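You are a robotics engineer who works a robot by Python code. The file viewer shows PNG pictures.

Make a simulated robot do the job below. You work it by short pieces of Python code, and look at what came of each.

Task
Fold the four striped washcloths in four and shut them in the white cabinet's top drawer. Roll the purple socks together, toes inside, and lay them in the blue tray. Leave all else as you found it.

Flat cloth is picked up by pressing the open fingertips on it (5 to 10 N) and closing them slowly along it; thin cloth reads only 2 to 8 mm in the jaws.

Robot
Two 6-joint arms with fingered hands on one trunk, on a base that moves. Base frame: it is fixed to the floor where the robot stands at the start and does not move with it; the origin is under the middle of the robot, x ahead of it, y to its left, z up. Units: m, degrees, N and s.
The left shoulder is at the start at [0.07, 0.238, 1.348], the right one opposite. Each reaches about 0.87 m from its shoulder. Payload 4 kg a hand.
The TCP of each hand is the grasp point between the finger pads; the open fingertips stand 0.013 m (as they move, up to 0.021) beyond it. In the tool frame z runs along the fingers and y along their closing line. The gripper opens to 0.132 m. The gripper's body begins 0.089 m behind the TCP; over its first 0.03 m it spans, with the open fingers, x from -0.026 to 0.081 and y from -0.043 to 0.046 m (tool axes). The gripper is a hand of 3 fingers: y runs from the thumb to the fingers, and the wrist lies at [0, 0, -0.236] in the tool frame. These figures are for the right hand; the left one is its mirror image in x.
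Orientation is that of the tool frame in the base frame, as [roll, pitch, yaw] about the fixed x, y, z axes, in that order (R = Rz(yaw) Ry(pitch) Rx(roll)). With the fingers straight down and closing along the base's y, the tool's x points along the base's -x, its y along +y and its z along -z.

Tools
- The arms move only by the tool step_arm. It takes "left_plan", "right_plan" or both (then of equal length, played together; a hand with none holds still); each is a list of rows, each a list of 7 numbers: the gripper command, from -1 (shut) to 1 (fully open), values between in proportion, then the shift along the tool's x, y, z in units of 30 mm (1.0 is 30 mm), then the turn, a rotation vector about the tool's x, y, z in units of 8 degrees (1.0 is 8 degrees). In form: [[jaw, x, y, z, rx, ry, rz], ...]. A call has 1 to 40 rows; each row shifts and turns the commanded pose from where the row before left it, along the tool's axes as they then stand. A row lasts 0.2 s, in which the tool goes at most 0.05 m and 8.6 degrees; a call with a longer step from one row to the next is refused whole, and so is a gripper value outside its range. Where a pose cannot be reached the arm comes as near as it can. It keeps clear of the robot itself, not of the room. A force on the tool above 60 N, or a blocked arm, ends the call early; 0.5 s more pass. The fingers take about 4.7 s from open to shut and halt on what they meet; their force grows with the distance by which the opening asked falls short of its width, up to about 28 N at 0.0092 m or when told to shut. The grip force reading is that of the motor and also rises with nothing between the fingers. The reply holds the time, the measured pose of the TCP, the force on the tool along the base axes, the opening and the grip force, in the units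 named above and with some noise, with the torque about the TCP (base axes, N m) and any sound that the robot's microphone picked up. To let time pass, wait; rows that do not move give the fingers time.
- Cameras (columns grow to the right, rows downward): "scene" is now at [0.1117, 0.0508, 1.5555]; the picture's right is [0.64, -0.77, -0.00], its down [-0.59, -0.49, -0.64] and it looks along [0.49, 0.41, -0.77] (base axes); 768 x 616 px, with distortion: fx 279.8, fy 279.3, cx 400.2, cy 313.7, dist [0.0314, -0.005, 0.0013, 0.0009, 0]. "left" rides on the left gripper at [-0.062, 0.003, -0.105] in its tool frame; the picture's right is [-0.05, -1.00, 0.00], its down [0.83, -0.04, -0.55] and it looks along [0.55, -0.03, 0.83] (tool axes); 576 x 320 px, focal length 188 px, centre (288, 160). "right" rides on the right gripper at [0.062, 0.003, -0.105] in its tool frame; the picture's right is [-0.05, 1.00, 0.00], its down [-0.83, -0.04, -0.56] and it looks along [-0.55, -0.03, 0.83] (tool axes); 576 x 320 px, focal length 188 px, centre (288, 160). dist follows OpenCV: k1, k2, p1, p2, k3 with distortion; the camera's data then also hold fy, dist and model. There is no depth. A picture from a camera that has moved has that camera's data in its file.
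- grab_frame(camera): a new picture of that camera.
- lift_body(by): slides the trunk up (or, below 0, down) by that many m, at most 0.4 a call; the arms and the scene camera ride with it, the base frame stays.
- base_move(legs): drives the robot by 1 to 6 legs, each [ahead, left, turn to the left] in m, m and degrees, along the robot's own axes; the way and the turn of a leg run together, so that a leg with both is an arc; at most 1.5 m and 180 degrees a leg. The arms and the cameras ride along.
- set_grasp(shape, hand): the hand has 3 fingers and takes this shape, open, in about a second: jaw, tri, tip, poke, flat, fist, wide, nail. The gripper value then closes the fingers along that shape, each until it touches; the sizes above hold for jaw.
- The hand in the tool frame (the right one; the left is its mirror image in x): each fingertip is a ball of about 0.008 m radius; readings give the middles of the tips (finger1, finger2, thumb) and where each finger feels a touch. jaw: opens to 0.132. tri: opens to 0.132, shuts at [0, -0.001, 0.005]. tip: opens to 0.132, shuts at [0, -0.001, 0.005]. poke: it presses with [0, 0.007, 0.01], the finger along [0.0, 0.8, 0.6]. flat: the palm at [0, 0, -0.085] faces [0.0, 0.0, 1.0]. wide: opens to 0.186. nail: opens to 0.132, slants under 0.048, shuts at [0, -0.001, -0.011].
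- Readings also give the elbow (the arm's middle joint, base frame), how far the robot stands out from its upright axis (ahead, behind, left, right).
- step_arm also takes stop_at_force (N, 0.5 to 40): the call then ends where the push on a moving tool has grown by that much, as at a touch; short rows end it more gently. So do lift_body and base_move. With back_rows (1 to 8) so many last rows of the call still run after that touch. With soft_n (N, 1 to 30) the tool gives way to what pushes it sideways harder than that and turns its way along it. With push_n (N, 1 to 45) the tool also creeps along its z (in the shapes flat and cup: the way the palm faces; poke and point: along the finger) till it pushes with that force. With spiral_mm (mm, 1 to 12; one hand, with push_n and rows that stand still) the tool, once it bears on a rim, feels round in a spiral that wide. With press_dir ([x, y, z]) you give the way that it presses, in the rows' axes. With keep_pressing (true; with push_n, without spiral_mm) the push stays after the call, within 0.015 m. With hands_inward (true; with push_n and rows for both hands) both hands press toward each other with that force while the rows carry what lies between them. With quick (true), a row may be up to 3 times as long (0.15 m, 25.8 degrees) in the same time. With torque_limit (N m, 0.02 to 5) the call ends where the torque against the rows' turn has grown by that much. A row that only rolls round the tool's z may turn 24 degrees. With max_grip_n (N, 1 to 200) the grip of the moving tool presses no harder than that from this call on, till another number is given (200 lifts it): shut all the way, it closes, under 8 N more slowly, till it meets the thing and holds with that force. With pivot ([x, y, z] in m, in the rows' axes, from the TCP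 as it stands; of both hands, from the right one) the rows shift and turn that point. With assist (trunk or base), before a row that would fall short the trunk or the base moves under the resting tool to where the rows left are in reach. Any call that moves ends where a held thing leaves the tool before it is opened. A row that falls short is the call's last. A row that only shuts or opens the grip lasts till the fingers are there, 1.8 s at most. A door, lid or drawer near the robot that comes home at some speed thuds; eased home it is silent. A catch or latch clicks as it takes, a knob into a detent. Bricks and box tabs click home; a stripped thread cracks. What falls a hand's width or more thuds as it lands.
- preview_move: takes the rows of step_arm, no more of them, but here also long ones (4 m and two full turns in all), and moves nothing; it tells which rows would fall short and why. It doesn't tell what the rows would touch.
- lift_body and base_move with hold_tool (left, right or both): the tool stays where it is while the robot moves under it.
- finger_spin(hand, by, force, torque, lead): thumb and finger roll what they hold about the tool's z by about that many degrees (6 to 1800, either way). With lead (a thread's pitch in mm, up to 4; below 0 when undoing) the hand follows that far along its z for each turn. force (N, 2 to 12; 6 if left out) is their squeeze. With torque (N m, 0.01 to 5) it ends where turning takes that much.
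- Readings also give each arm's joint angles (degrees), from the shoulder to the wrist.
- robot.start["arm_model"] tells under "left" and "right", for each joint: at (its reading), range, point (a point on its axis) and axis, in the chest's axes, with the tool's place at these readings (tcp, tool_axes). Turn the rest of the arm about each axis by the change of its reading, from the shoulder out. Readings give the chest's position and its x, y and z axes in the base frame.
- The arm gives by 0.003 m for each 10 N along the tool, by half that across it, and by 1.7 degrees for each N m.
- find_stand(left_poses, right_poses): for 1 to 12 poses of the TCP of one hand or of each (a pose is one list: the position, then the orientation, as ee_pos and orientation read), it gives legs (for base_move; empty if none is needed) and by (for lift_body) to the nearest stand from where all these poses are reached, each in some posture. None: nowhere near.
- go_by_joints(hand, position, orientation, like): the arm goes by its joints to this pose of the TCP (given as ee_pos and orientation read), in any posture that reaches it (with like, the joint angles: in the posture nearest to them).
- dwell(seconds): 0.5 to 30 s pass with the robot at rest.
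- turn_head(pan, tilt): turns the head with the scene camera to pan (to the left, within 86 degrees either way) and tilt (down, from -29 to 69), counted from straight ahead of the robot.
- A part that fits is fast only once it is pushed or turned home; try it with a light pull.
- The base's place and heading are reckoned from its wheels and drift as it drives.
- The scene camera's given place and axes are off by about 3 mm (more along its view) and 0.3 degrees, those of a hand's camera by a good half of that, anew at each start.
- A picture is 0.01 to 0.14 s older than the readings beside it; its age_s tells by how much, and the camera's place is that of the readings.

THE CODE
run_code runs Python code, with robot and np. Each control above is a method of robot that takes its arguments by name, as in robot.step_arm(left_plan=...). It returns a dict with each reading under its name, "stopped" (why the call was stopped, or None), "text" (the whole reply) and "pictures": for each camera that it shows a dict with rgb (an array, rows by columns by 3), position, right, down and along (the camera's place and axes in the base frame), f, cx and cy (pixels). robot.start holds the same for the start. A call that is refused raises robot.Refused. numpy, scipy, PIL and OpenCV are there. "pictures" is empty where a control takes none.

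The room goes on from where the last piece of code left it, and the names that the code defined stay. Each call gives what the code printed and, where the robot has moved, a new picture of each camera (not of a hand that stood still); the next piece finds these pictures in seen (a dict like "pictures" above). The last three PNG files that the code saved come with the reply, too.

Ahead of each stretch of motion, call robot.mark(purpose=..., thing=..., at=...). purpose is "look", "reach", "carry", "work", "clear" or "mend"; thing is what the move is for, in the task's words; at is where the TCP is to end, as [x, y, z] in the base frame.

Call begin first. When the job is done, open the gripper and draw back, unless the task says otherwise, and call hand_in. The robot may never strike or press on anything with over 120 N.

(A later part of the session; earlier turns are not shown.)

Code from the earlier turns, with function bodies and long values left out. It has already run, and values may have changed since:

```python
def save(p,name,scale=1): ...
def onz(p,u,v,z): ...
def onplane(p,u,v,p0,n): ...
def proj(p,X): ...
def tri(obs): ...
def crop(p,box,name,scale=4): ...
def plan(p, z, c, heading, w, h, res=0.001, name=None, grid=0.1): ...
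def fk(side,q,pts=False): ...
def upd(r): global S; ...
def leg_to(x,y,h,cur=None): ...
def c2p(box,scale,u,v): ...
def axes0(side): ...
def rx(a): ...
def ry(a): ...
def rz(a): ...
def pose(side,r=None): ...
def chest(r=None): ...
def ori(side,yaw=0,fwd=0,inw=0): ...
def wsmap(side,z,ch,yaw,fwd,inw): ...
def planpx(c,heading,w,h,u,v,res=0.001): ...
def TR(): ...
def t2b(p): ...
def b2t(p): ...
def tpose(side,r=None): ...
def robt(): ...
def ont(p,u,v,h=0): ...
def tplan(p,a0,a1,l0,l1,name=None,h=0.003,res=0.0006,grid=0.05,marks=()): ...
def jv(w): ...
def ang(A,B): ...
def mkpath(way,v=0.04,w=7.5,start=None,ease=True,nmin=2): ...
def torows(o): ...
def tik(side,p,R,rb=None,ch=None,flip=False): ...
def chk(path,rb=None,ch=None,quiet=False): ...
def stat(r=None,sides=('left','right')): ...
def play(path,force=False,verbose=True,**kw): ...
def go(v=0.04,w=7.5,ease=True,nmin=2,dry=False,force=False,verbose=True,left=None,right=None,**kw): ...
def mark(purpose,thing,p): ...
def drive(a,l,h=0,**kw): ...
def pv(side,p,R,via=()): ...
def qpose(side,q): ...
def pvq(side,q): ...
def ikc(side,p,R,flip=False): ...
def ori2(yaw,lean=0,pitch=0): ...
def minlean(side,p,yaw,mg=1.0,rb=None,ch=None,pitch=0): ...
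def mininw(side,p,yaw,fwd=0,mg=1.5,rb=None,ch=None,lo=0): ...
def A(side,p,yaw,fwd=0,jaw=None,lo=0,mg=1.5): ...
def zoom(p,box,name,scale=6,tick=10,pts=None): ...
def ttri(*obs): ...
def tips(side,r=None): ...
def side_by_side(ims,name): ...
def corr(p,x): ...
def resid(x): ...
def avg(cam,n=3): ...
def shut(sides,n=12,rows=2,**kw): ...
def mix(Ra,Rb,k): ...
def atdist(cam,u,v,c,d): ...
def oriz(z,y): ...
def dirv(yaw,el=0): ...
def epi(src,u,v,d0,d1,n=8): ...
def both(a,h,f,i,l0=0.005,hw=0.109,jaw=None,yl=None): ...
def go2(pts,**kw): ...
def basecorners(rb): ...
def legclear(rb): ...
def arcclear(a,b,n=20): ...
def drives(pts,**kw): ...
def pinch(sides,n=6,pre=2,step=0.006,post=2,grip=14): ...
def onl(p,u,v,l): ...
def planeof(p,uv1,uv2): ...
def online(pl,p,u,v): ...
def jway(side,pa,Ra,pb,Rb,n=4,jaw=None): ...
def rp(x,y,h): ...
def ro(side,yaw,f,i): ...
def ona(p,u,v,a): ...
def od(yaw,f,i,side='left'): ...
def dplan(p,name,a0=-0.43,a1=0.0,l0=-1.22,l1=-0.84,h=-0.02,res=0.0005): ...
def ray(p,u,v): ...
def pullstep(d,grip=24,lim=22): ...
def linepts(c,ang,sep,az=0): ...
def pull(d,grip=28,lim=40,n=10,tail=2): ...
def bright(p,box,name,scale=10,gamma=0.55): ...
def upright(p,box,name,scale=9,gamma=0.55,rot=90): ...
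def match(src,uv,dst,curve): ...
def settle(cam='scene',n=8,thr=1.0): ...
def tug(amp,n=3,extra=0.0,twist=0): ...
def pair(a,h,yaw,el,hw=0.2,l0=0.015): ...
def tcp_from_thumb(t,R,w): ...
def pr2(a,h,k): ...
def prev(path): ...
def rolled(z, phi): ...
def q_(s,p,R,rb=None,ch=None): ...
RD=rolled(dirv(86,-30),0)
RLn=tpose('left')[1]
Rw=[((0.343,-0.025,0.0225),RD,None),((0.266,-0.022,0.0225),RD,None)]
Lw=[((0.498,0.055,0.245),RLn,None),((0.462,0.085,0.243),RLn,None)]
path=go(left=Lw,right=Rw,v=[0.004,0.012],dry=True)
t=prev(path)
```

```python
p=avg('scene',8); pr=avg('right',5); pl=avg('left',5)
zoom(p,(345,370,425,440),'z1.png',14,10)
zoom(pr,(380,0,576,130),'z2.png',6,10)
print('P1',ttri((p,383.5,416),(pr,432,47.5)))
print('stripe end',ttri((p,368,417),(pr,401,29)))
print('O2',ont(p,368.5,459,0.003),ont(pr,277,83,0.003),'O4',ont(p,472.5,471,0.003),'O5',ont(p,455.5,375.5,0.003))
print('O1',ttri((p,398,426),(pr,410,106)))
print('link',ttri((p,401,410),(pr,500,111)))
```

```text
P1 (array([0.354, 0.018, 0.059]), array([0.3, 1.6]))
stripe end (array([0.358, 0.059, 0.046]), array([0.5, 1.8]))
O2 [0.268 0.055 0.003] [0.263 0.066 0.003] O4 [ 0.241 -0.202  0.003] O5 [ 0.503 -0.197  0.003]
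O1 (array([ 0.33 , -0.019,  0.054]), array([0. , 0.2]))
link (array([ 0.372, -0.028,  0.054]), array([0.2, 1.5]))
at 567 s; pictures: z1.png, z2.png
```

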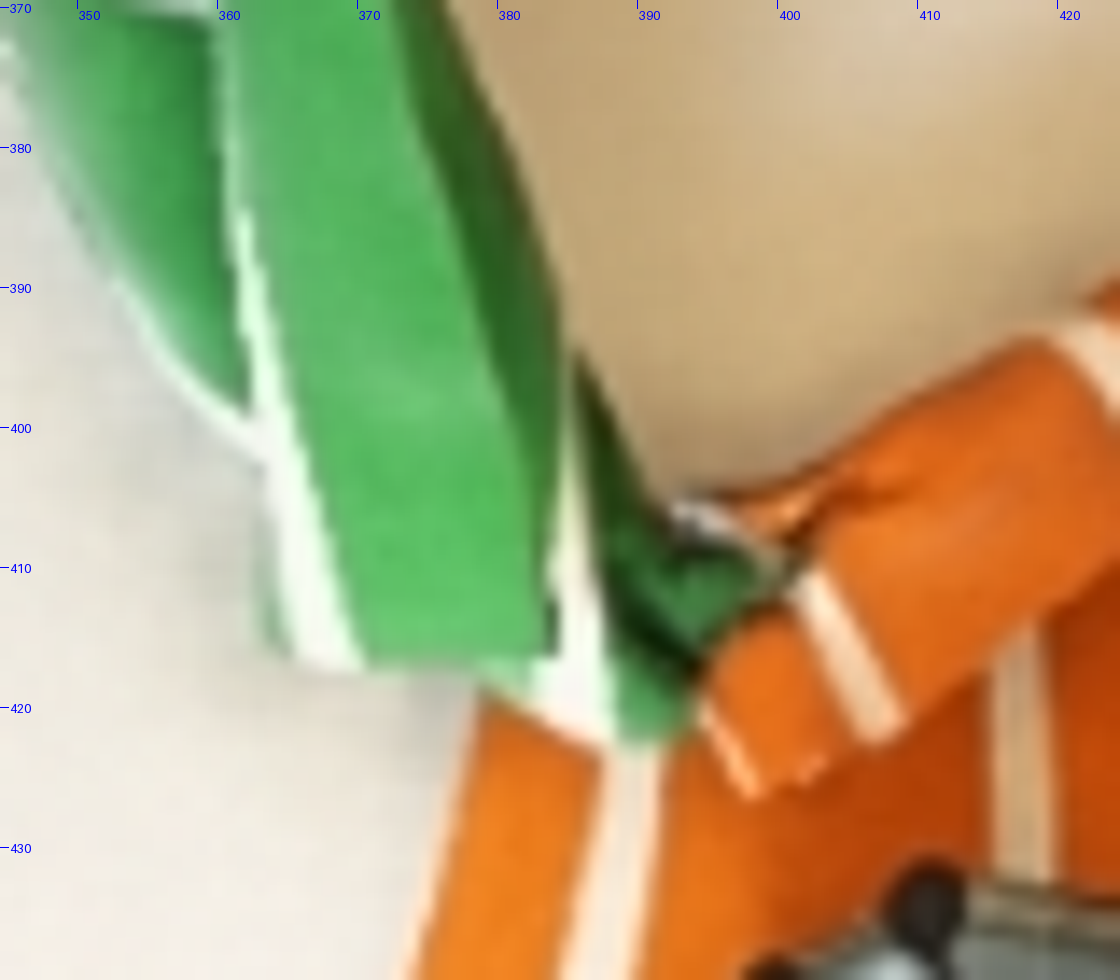

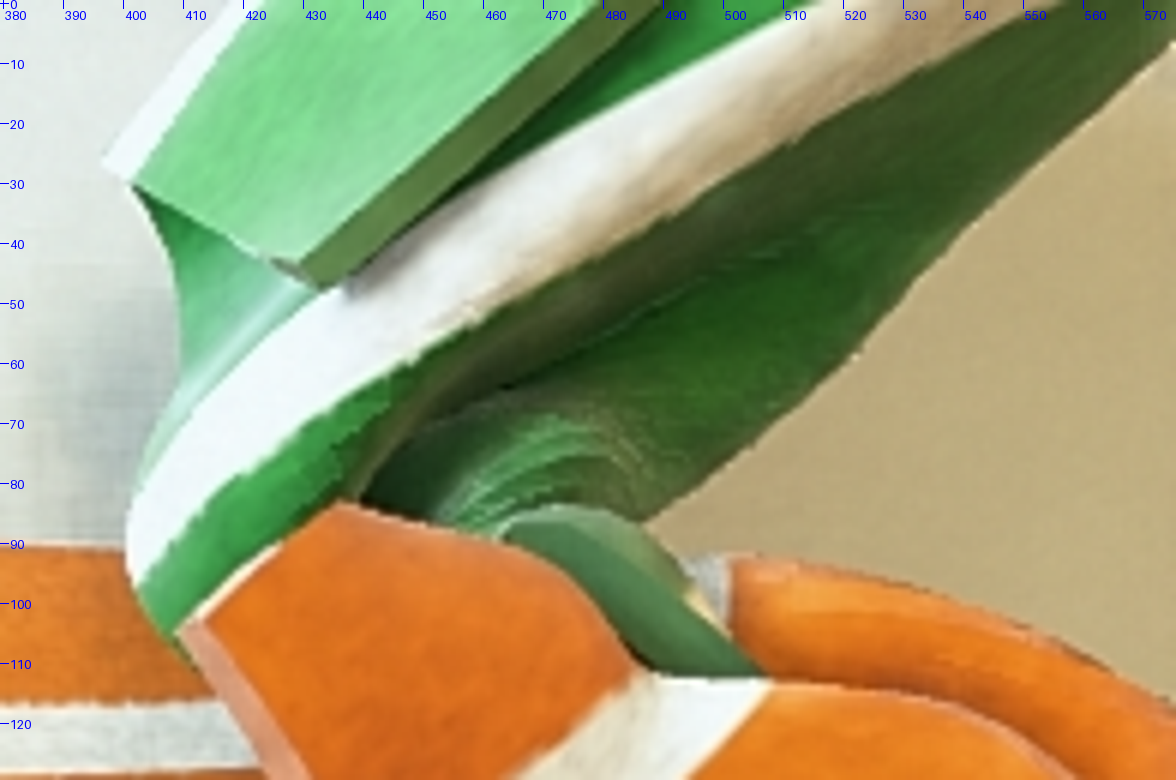

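```python
Lw=[((0.52,0.125,0.225),rolled(dirv(-64,-26),130),None),((0.553,0.155,0.195),rolled(dirv(-60,-28),130),None),((0.556,0.175,0.15),rolled(dirv(-58,-30),130),None)]
path=go(left=Lw,v=0.018,dry=True); t=prev(path); print(t)
if 'every row is in reach' in t:
    mark('work','orange striped washcloth',Lw[-1][0])
    r=play(path); stat(); settle(n=5)
    p=avg('scene',6); pr=avg('right',3); pl=avg('left',3)
    zoom(p,(300,320,500,490),'z1.png',6,20); save(pr,'r.png',2); save(pl,'l.png',2)
```

```text
left rows 12 min margin 12.8 at row 1 [  8.  15.   0. 101.  73. -75. 159.] end q [ 21.  17.   0.  69.  73. -68. 144.] max joint step 4 min elbow h 0.26
every row is in reach
left fingertips at the last pose, as now bent (base frame): [[-0.788, 1.211, 0.915], [-0.77, 1.2, 0.927], [-0.781, 1.214, 0.93]]
left rows 12 min margin 12.8 at row 1 [  8.  15.   0. 101.  73. -75. 159.] end q [ 21.  17.   0.  69.  73. -68. 144.] max joint step 4 min elbow h 0.26
left err mm [-0.1 -0.  -0.7] deg 0.2
left p [0.556 0.175 0.149] F [2.2 2.1 0.6] w 0.0 grip 13.3 tip h [0.129 0.14  0.144]
t 569.6 chest 1.345 stopped None ["left joints allow a turn about the tool's z of: [310.0, -20.0]"]
left p [0.556 0.175 0.149] F [2.2 2.1 0.6] w 0.0 grip 13.3 tip h [0.129 0.14  0.144]
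right p [ 0.266 -0.022  0.024] F [ 0.8 -0.6  4.9] w 0.0115 grip 0.1 tip h [0.024 0.004 0.015]
t 569.6 chest 1.345 stopped None ["left joints allow a turn about the tool's z of: [310.0, -20.0]"]
diff 0;
at 570 s; pictures: scene, left, z1.png, r.png, l.png
```

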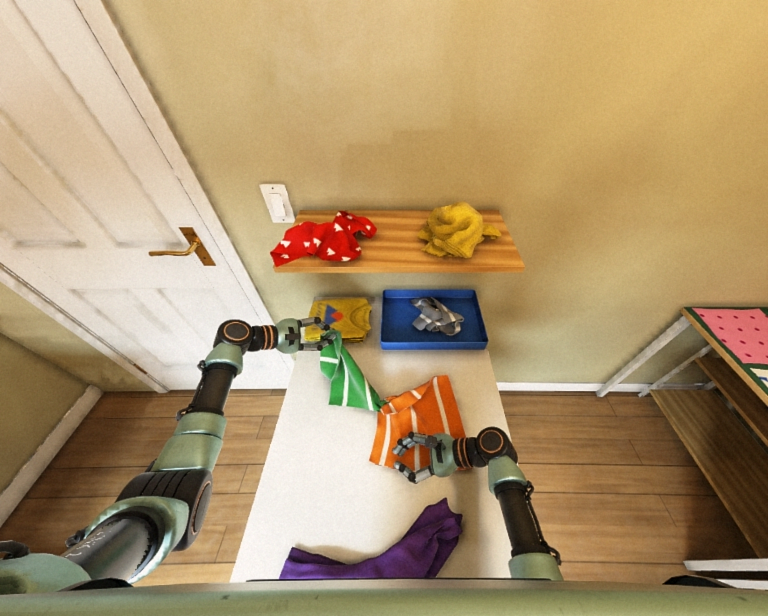

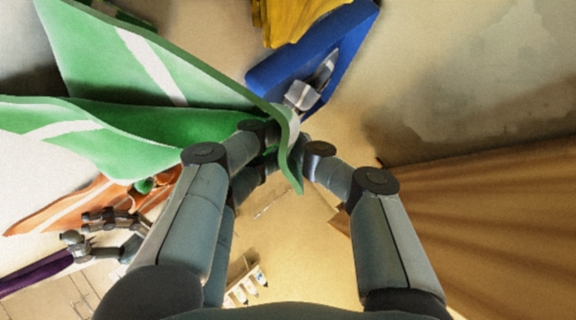

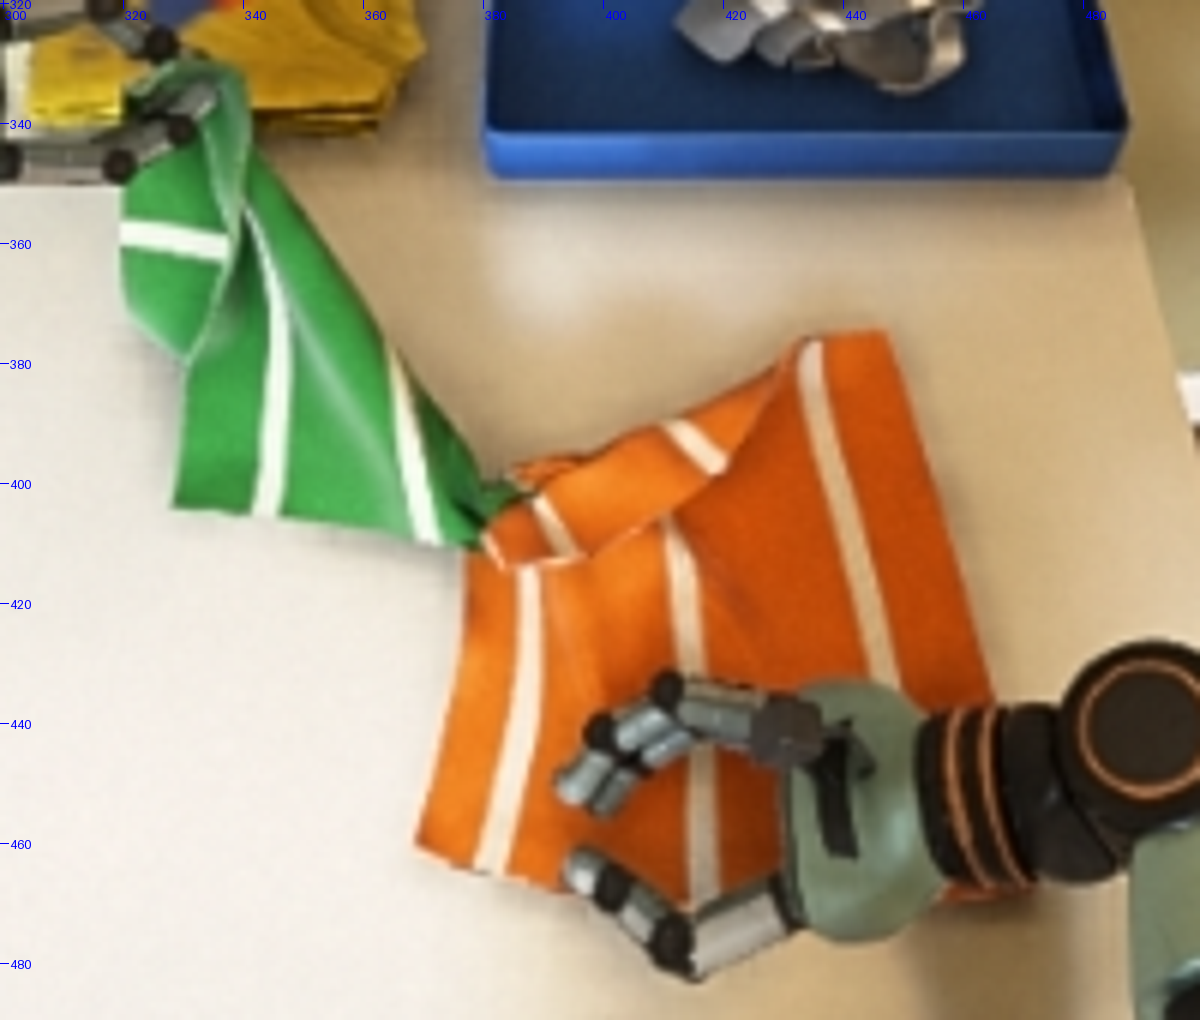

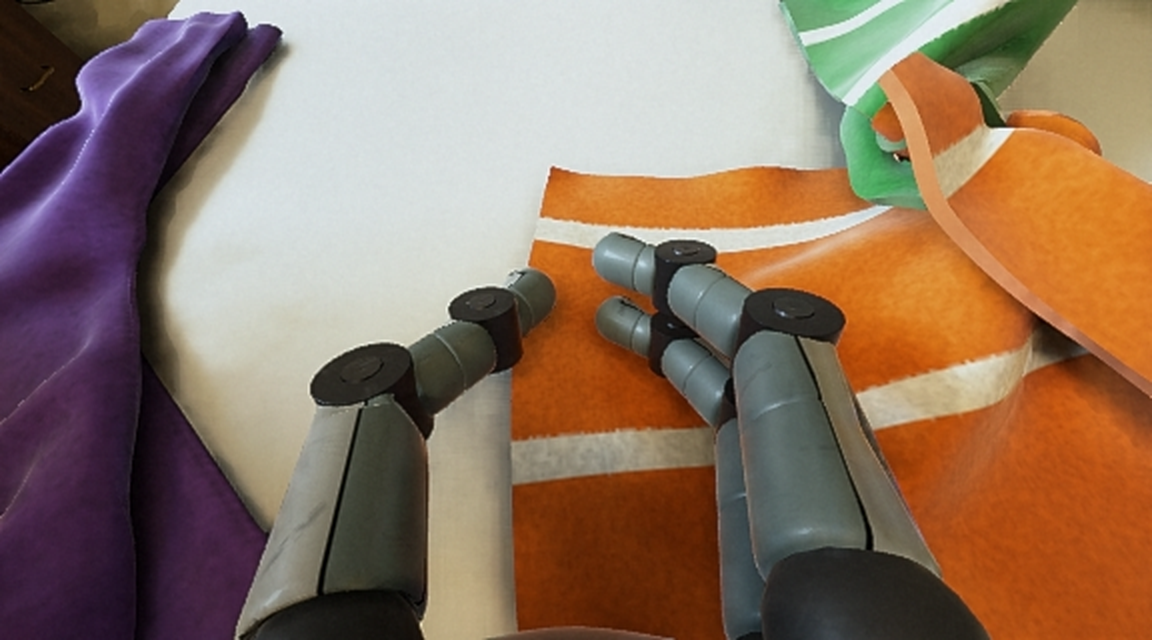

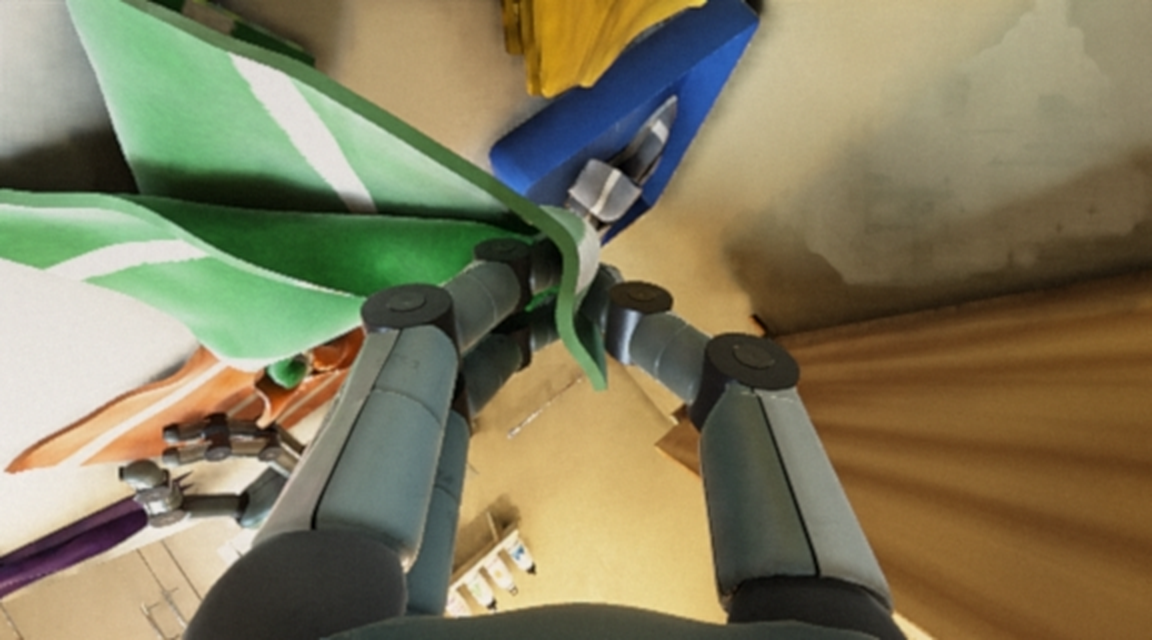

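```python
RV=rolled(dirv(72,-20),0)
Lw=[((0.505,0.125,0.22),rolled(dirv(-64,-26),128),None),((0.45,0.075,0.262),rolled(dirv(-68,-22),126),None),((0.395,0.04,0.278),rolled(dirv(-74,-18),124),None)]
Rw=[((0.266,-0.024,0.028),RD,0.012),((0.28,-0.07,0.07),mix(RD,RV,0.5),0.024),((0.31,-0.11,0.09),RV,0.036)]
path=go(left=Lw,right=Rw,v=0.022,dry=True); t=prev(path); print(t)
if 'every row is in reach' in t:
    mark('reach','green striped washcloth',Rw[-1][0])
    r=play(path); settle(n=8)
    p=avg('scene',6); pr=avg('right',3); pl=avg('left',3)
    zoom(p,(310,330,490,490),'z1.png',7,10); save(pr,'r.png',2); save(pl,'l.png',2)
```

```text
left rows 14 min margin 15.8 at row 10 [  6.  14.   0. 105.  75. -76. 156.] end q [  1.  11.   0. 113.  77. -79. 153.] max joint step 4 min elbow h 0.25
right rows 14 min margin 3.1 at row 1 [-14.  -6.   0.  89.  56. -79. -11.] end q [-17.  10.   0.  96.  83. -69.  -4.] max joint step 4 min elbow h 0.25
every row is in reach
left fingertips at the last pose, as now bent (base frame): [[-0.635, 1.065, 1.043], [-0.623, 1.048, 1.055], [-0.63, 1.064, 1.06]]
right fingertips at the last pose, as now bent (base frame): [[-0.484, 1.002, 0.875], [-0.476, 1.0, 0.853], [-0.485, 0.973, 0.864]]
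left rows 14 min margin 15.8 at row 10 [  6.  14.   0. 105.  75. -76. 156.] end q [  1.  11.   0. 113.  77. -79. 153.] max joint step 4 min elbow h 0.25
right rows 14 min margin 3.1 at row 1 [-14.  -6.   0.  89.  56. -79. -11.] end q [-17.  10.   0.  96.  83. -69.  -4.] max joint step 4 min elbow h 0.25
left err mm [ 0.2 -0.7 -0.7] deg 0.4
right err mm [-0.8  0.8 -2.2] deg 0.4
left p [0.395 0.039 0.277] F [ 3.   2.8 -0.8] w 0.0 grip 13.3 tip h [0.257 0.268 0.273]
right p [ 0.309 -0.109  0.088] F [ 0.5 -0.8 -1. ] w 0.0344 grip 0.0 tip h [0.089 0.067 0.078]
t 573.6 chest 1.345 stopped None ["left joints allow a turn about the tool's z of: [320.0, -20.0]", "right joints allow a turn about the tool's z of: [170.0, -160.0]"]
diff 35; diff 224; diff 181; diff 44; diff 44; diff 28; diff 0;
at 577 s; pictures: scene, right, left, z1.png, r.png, l.png
```

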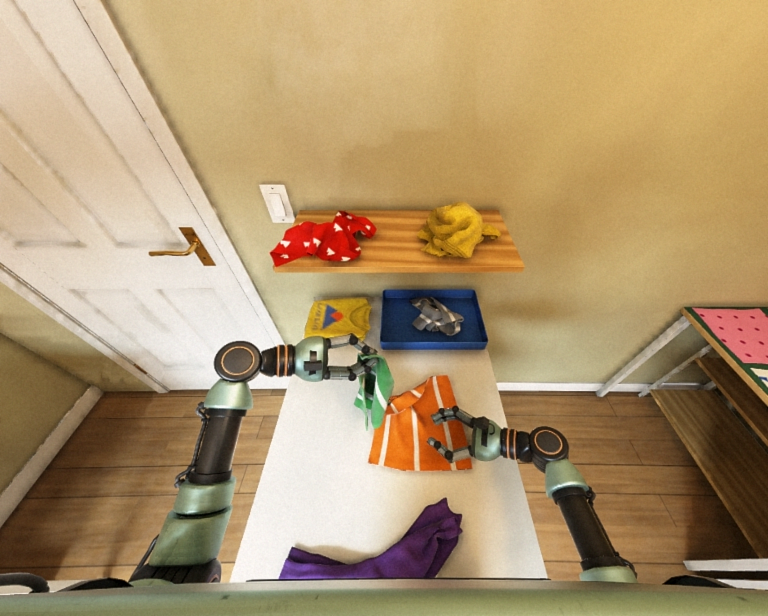

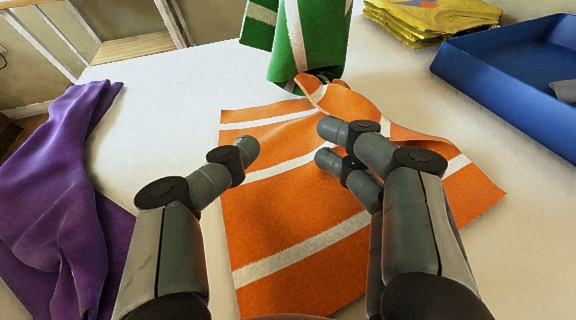

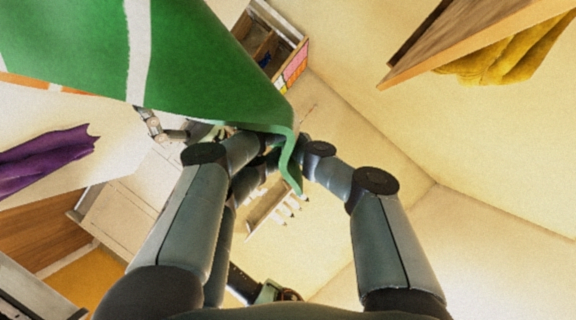

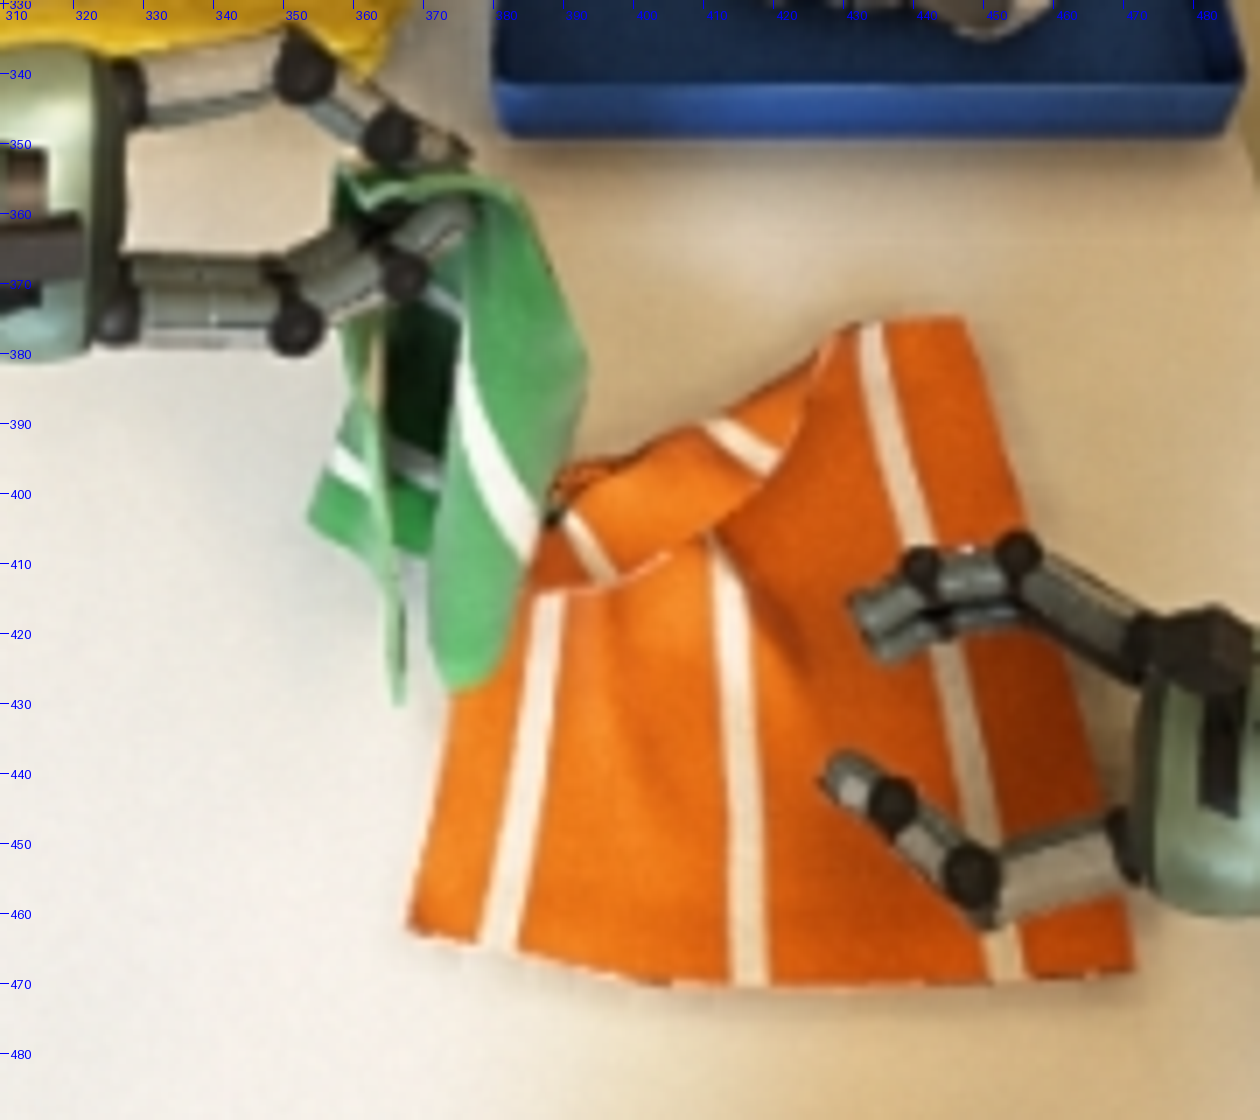

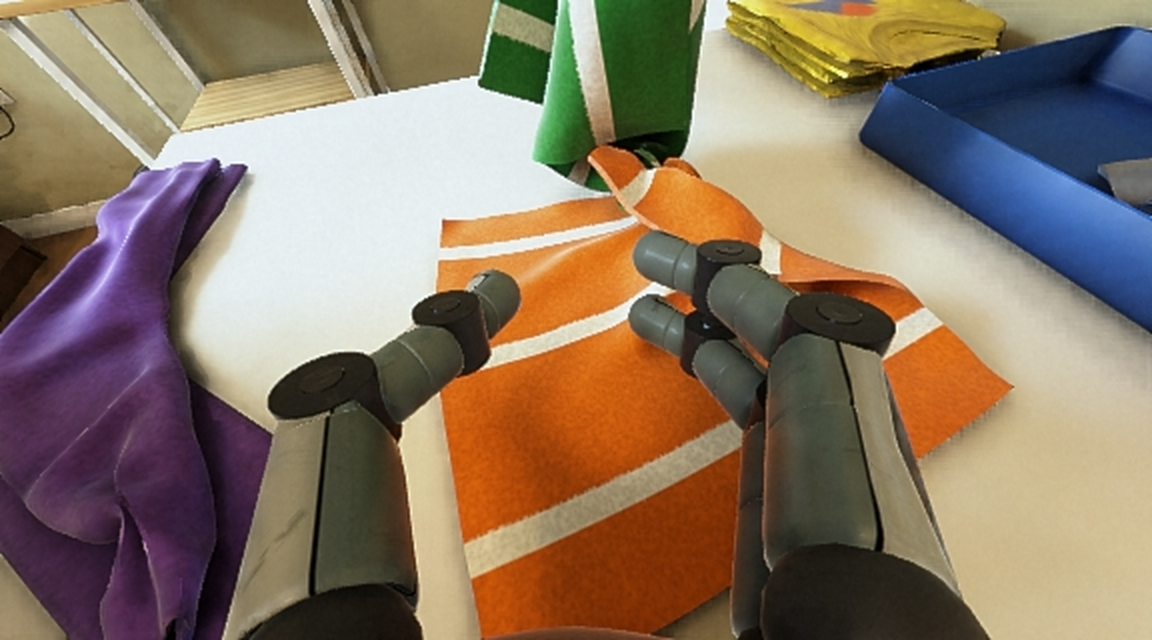

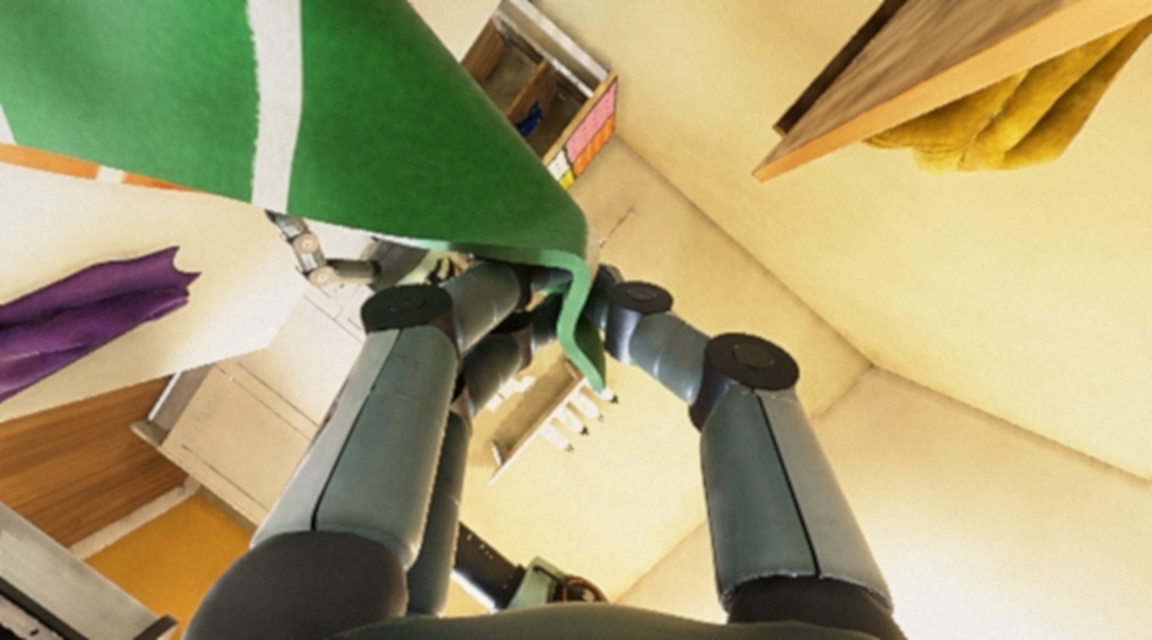

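```python
p=avg('scene',8); pr=avg('right',6)
zoom(p,(345,350,410,440),'z1.png',13,10)
zoom(pr,(225,0,375,115),'z2.png',8,10)
print('P1',ttri((p,373,428),(pr,266,80)))
print('P3',ttri((p,366.5,430.5),(pr,239,42)))
cur=[(373,428),(378,427),(381,421),(383,412),(386,403),(390,392),(393,381)]
for uv in [(278,83),(290,78),(303,71),(320,68),(340,65)]:
    print(uv,match(pr,uv,p,cur))
cur=[(373,428),(370.5,422),(370.5,410),(372,398),(374.5,385),(376,370)]
for uv in [(270,60),(274,35),(279,5)]:
    print(uv,match(pr,uv,p,cur))
```

```text
P1 (array([0.328, 0.044, 0.048]), array([0. , 0.1]))
P3 (array([0.306, 0.055, 0.093]), array([0., 0.]))
(278, 83) (array([0.339, 0.027, 0.05 ]), array([0., 0.]), array([379.95, 423.1 ]))
(290, 78) (array([0.353, 0.022, 0.056]), array([0.1, 0.1]), array([382. , 416.5]))
(303, 71) (array([0.368, 0.018, 0.064]), array([0., 0.]), array([383.75, 409.75]))
(320, 68) (array([0.387, 0.012, 0.066]), array([0.1, 0.1]), array([386.2 , 402.45]))
(340, 65) (array([0.409, 0.004, 0.069]), array([0.2, 0. ]), array([389.2, 394.2]))
(270, 60) (array([0.338, 0.05 , 0.069]), array([0.2, 0.1]), array([370.5, 420.8]))
(274, 35) (array([0.345, 0.048, 0.095]), array([0.1, 0. ]), array([370.5, 413.6]))
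(279, 5) (array([0.352, 0.046, 0.122]), array([0.3, 0.1]), array([370.95, 406.4 ]))
at 577 s; pictures: z1.png, z2.png
```

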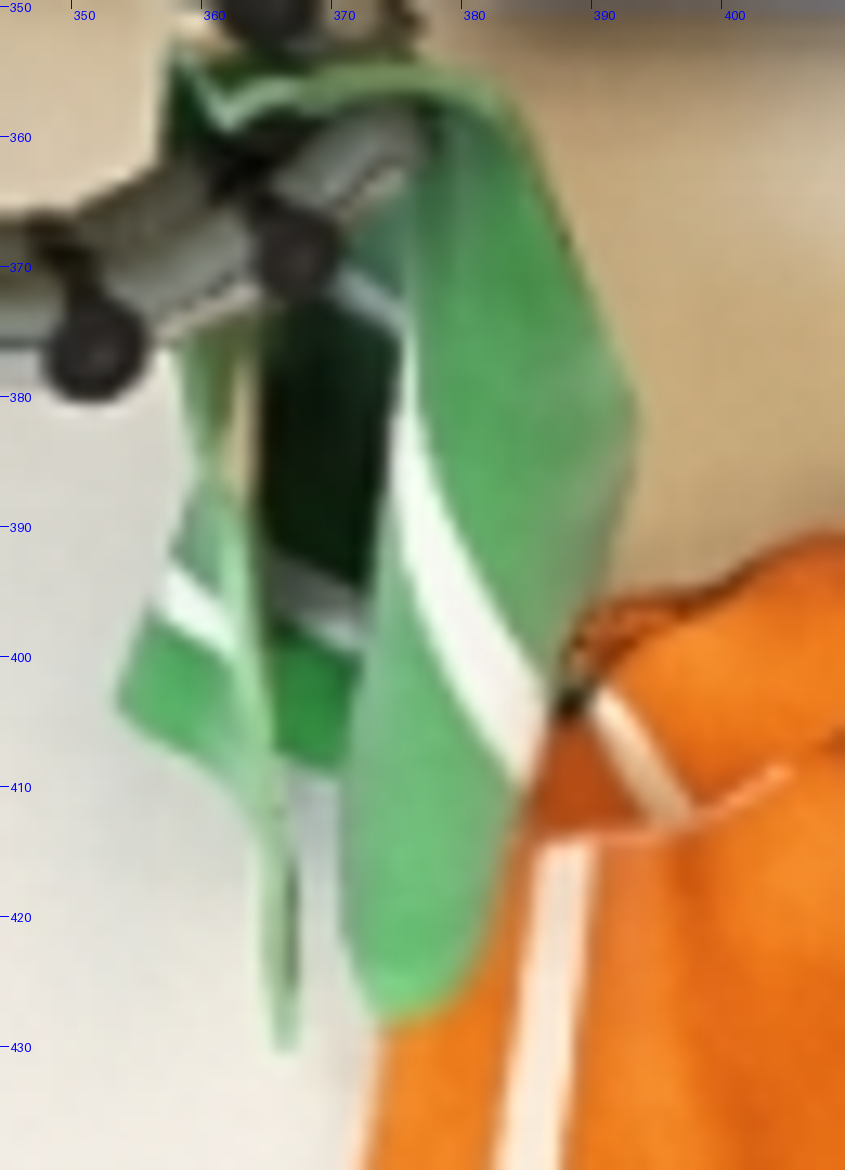

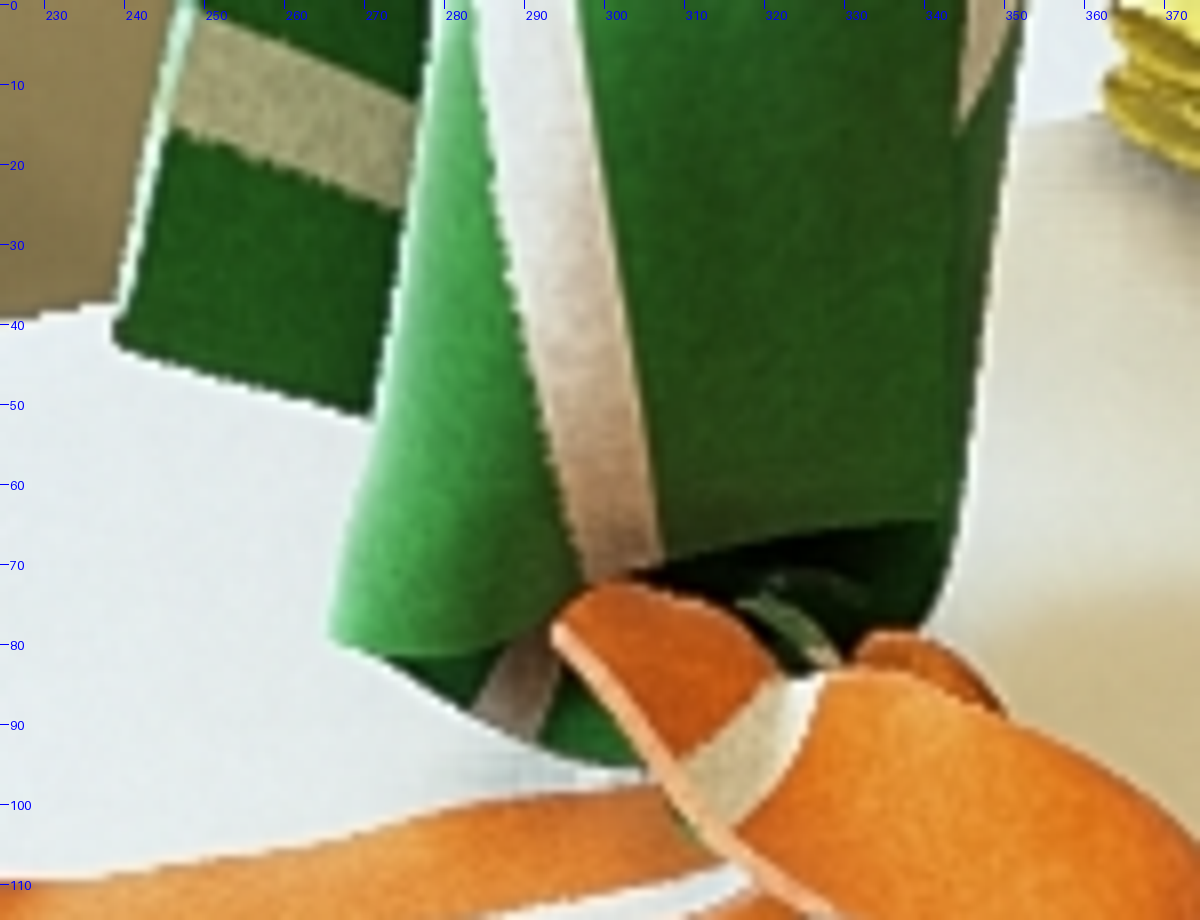

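```python
mark('reach','green striped washcloth',(0.31,-0.055,0.09))
r=drive(-0.07,0.028,0)
stat(); settle(n=8)
p=avg('scene',8); pr=avg('right',6)
zoom(p,(345,340,450,450),'z1.png',10,10)
zoom(pr,(200,0,400,130),'z2.png',6,10)
```

```text
robot at [-0.072  0.031  0.1  ] None
left p [0.394 0.093 0.277] F [ 3.4  3.1 -1.4] w 0.0 grip 13.2 tip h [0.257 0.268 0.273]
right p [ 0.308 -0.055  0.088] F [ 0.4 -0.6 -0.8] w 0.0344 grip 0.0 tip h [0.089 0.067 0.078]
t 578.2 chest 1.345 stopped None []
diff 1834; diff 401; diff 1116; diff 1209; diff 1228; diff 1034; diff 718; diff 291;
at 585 s; pictures: scene, right, left, z1.png, z2.png
```

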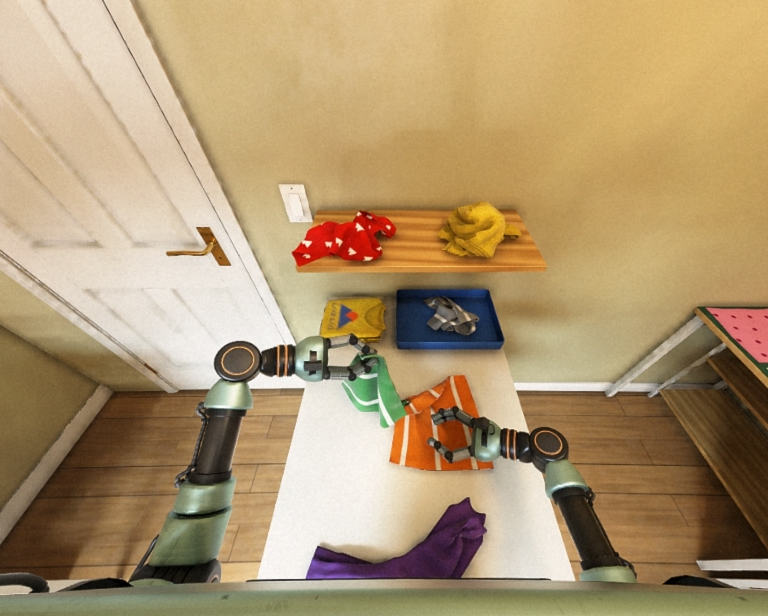

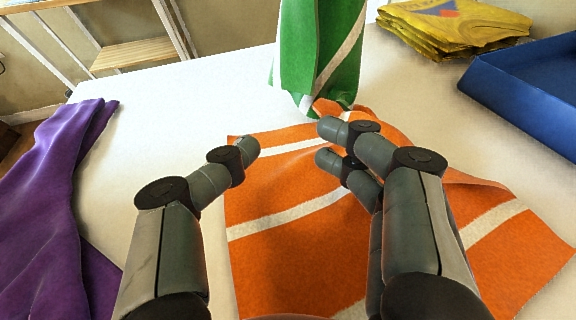

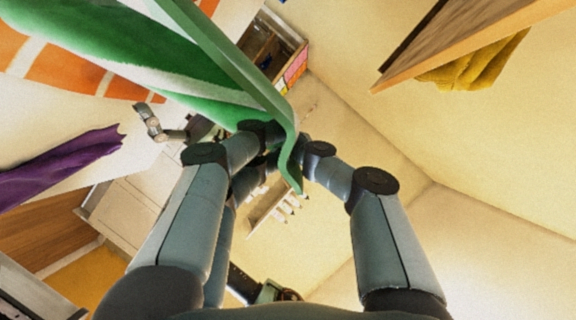

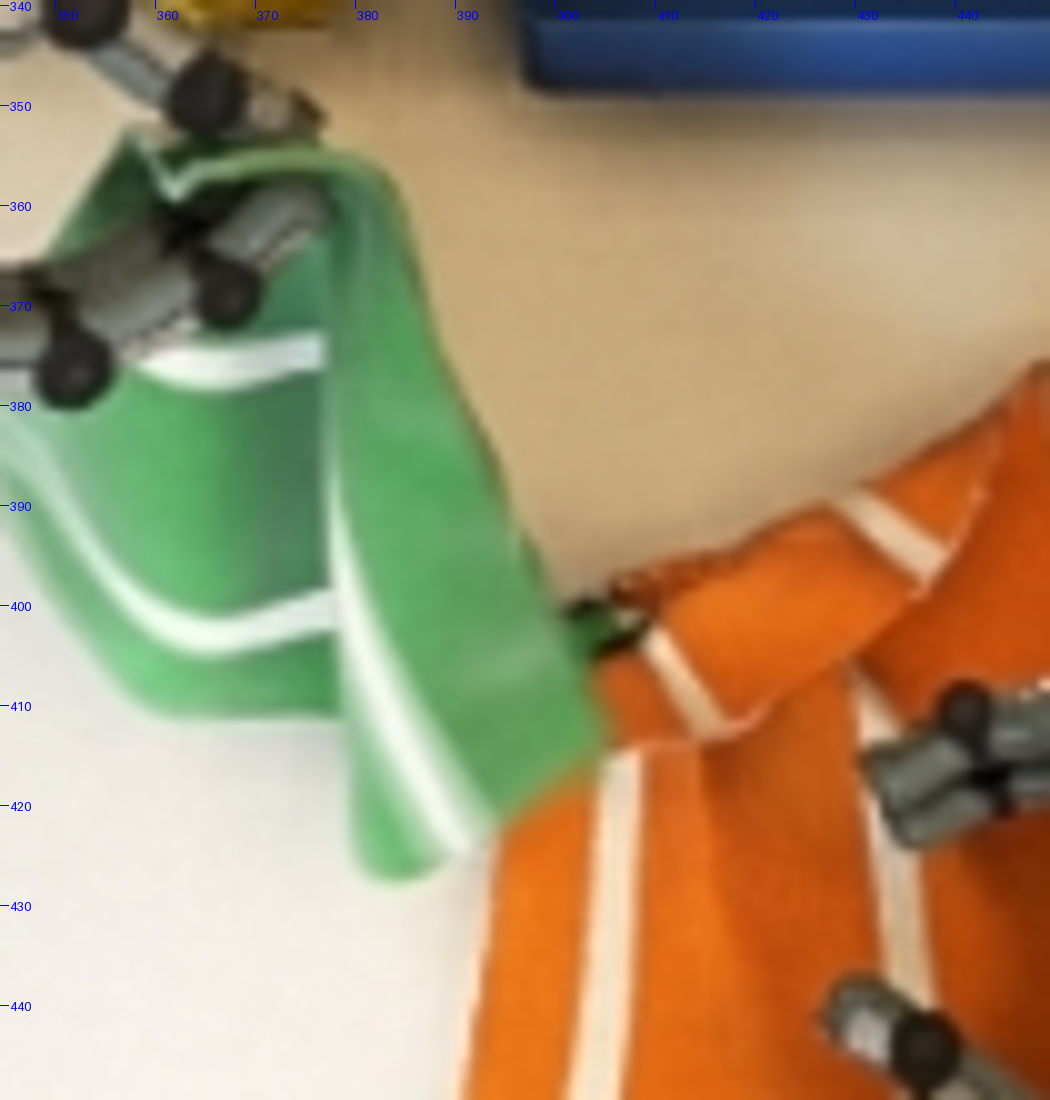

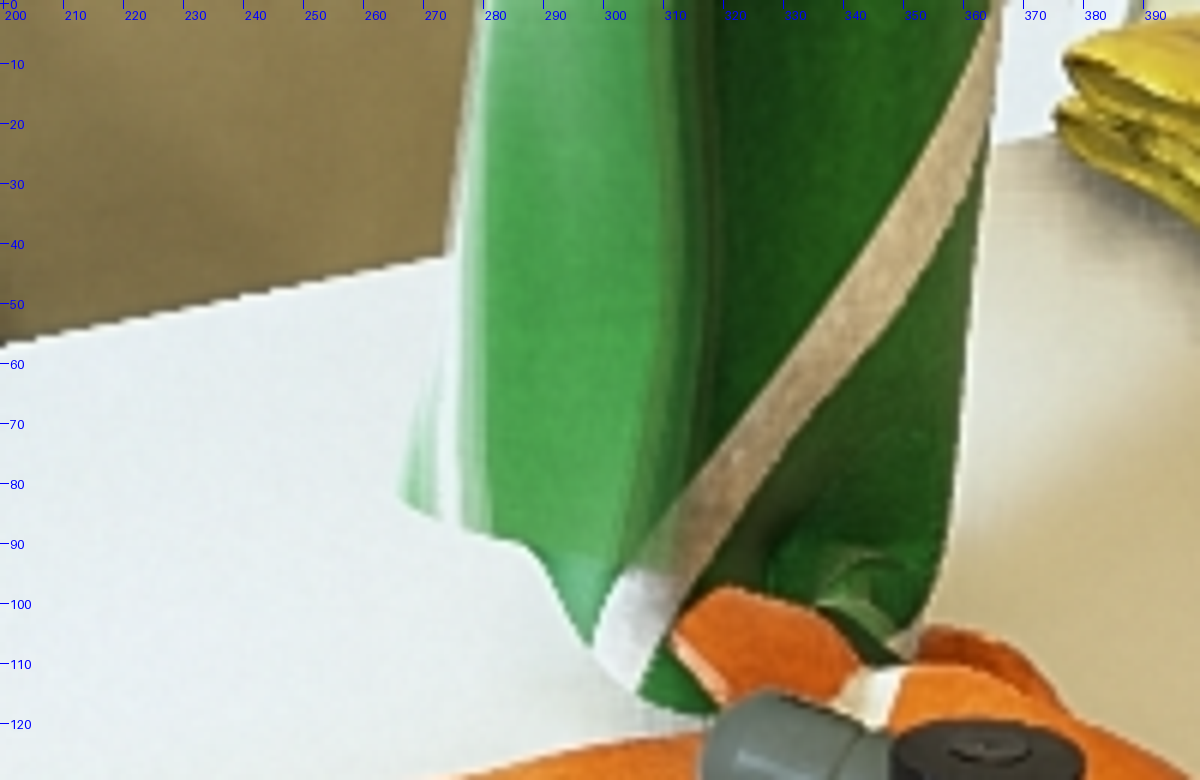

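```python
settle(n=6)
p=avg('scene',8); pr=avg('right',6)
zoom(p,(365,360,425,440),'z1.png',14,10)
zoom(pr,(255,0,375,130),'z2.png',9,10)
print('P1',ttri((p,405,415),(pr,301,93)))
print('stripe end',ttri((p,392,424),(pr,276,87)))
print('fold',ttri((p,384,427.5),(pr,266,82)))
cur=[(405,415),(401,405),(396,392),(390,377),(386,362)]
for uv in [(306,72),(309,50),(310,25),(309,3)]:
    print(uv,match(pr,uv,p,cur))
print('O1',ttri((p,403.5,413),(pr,312,105)))
```

```text
diff 0; P1 (array([0.346, 0.015, 0.077]), array([1. , 2.5]))
stripe end (array([0.328, 0.048, 0.068]), array([0.4, 0.8]))
fold (array([0.321, 0.068, 0.064]), array([0.2, 0.5]))
(306, 72) (array([0.349, 0.018, 0.094]), array([0.2, 0.1]), array([403.8, 412. ]))
(309, 50) (array([0.353, 0.023, 0.11 ]), array([0.1, 0. ]), array([402. , 407.5]))
(310, 25) (array([0.354, 0.026, 0.126]), array([0.4, 0.1]), array([400.75, 404.35]))
(309, 3) (array([0.354, 0.028, 0.139]), array([0.2, 0.1]), array([399.75, 401.75]))
O1 (array([0.359, 0.019, 0.057]), array([0.9, 2.1]))
at 585 s; pictures: z1.png, z2.png
```

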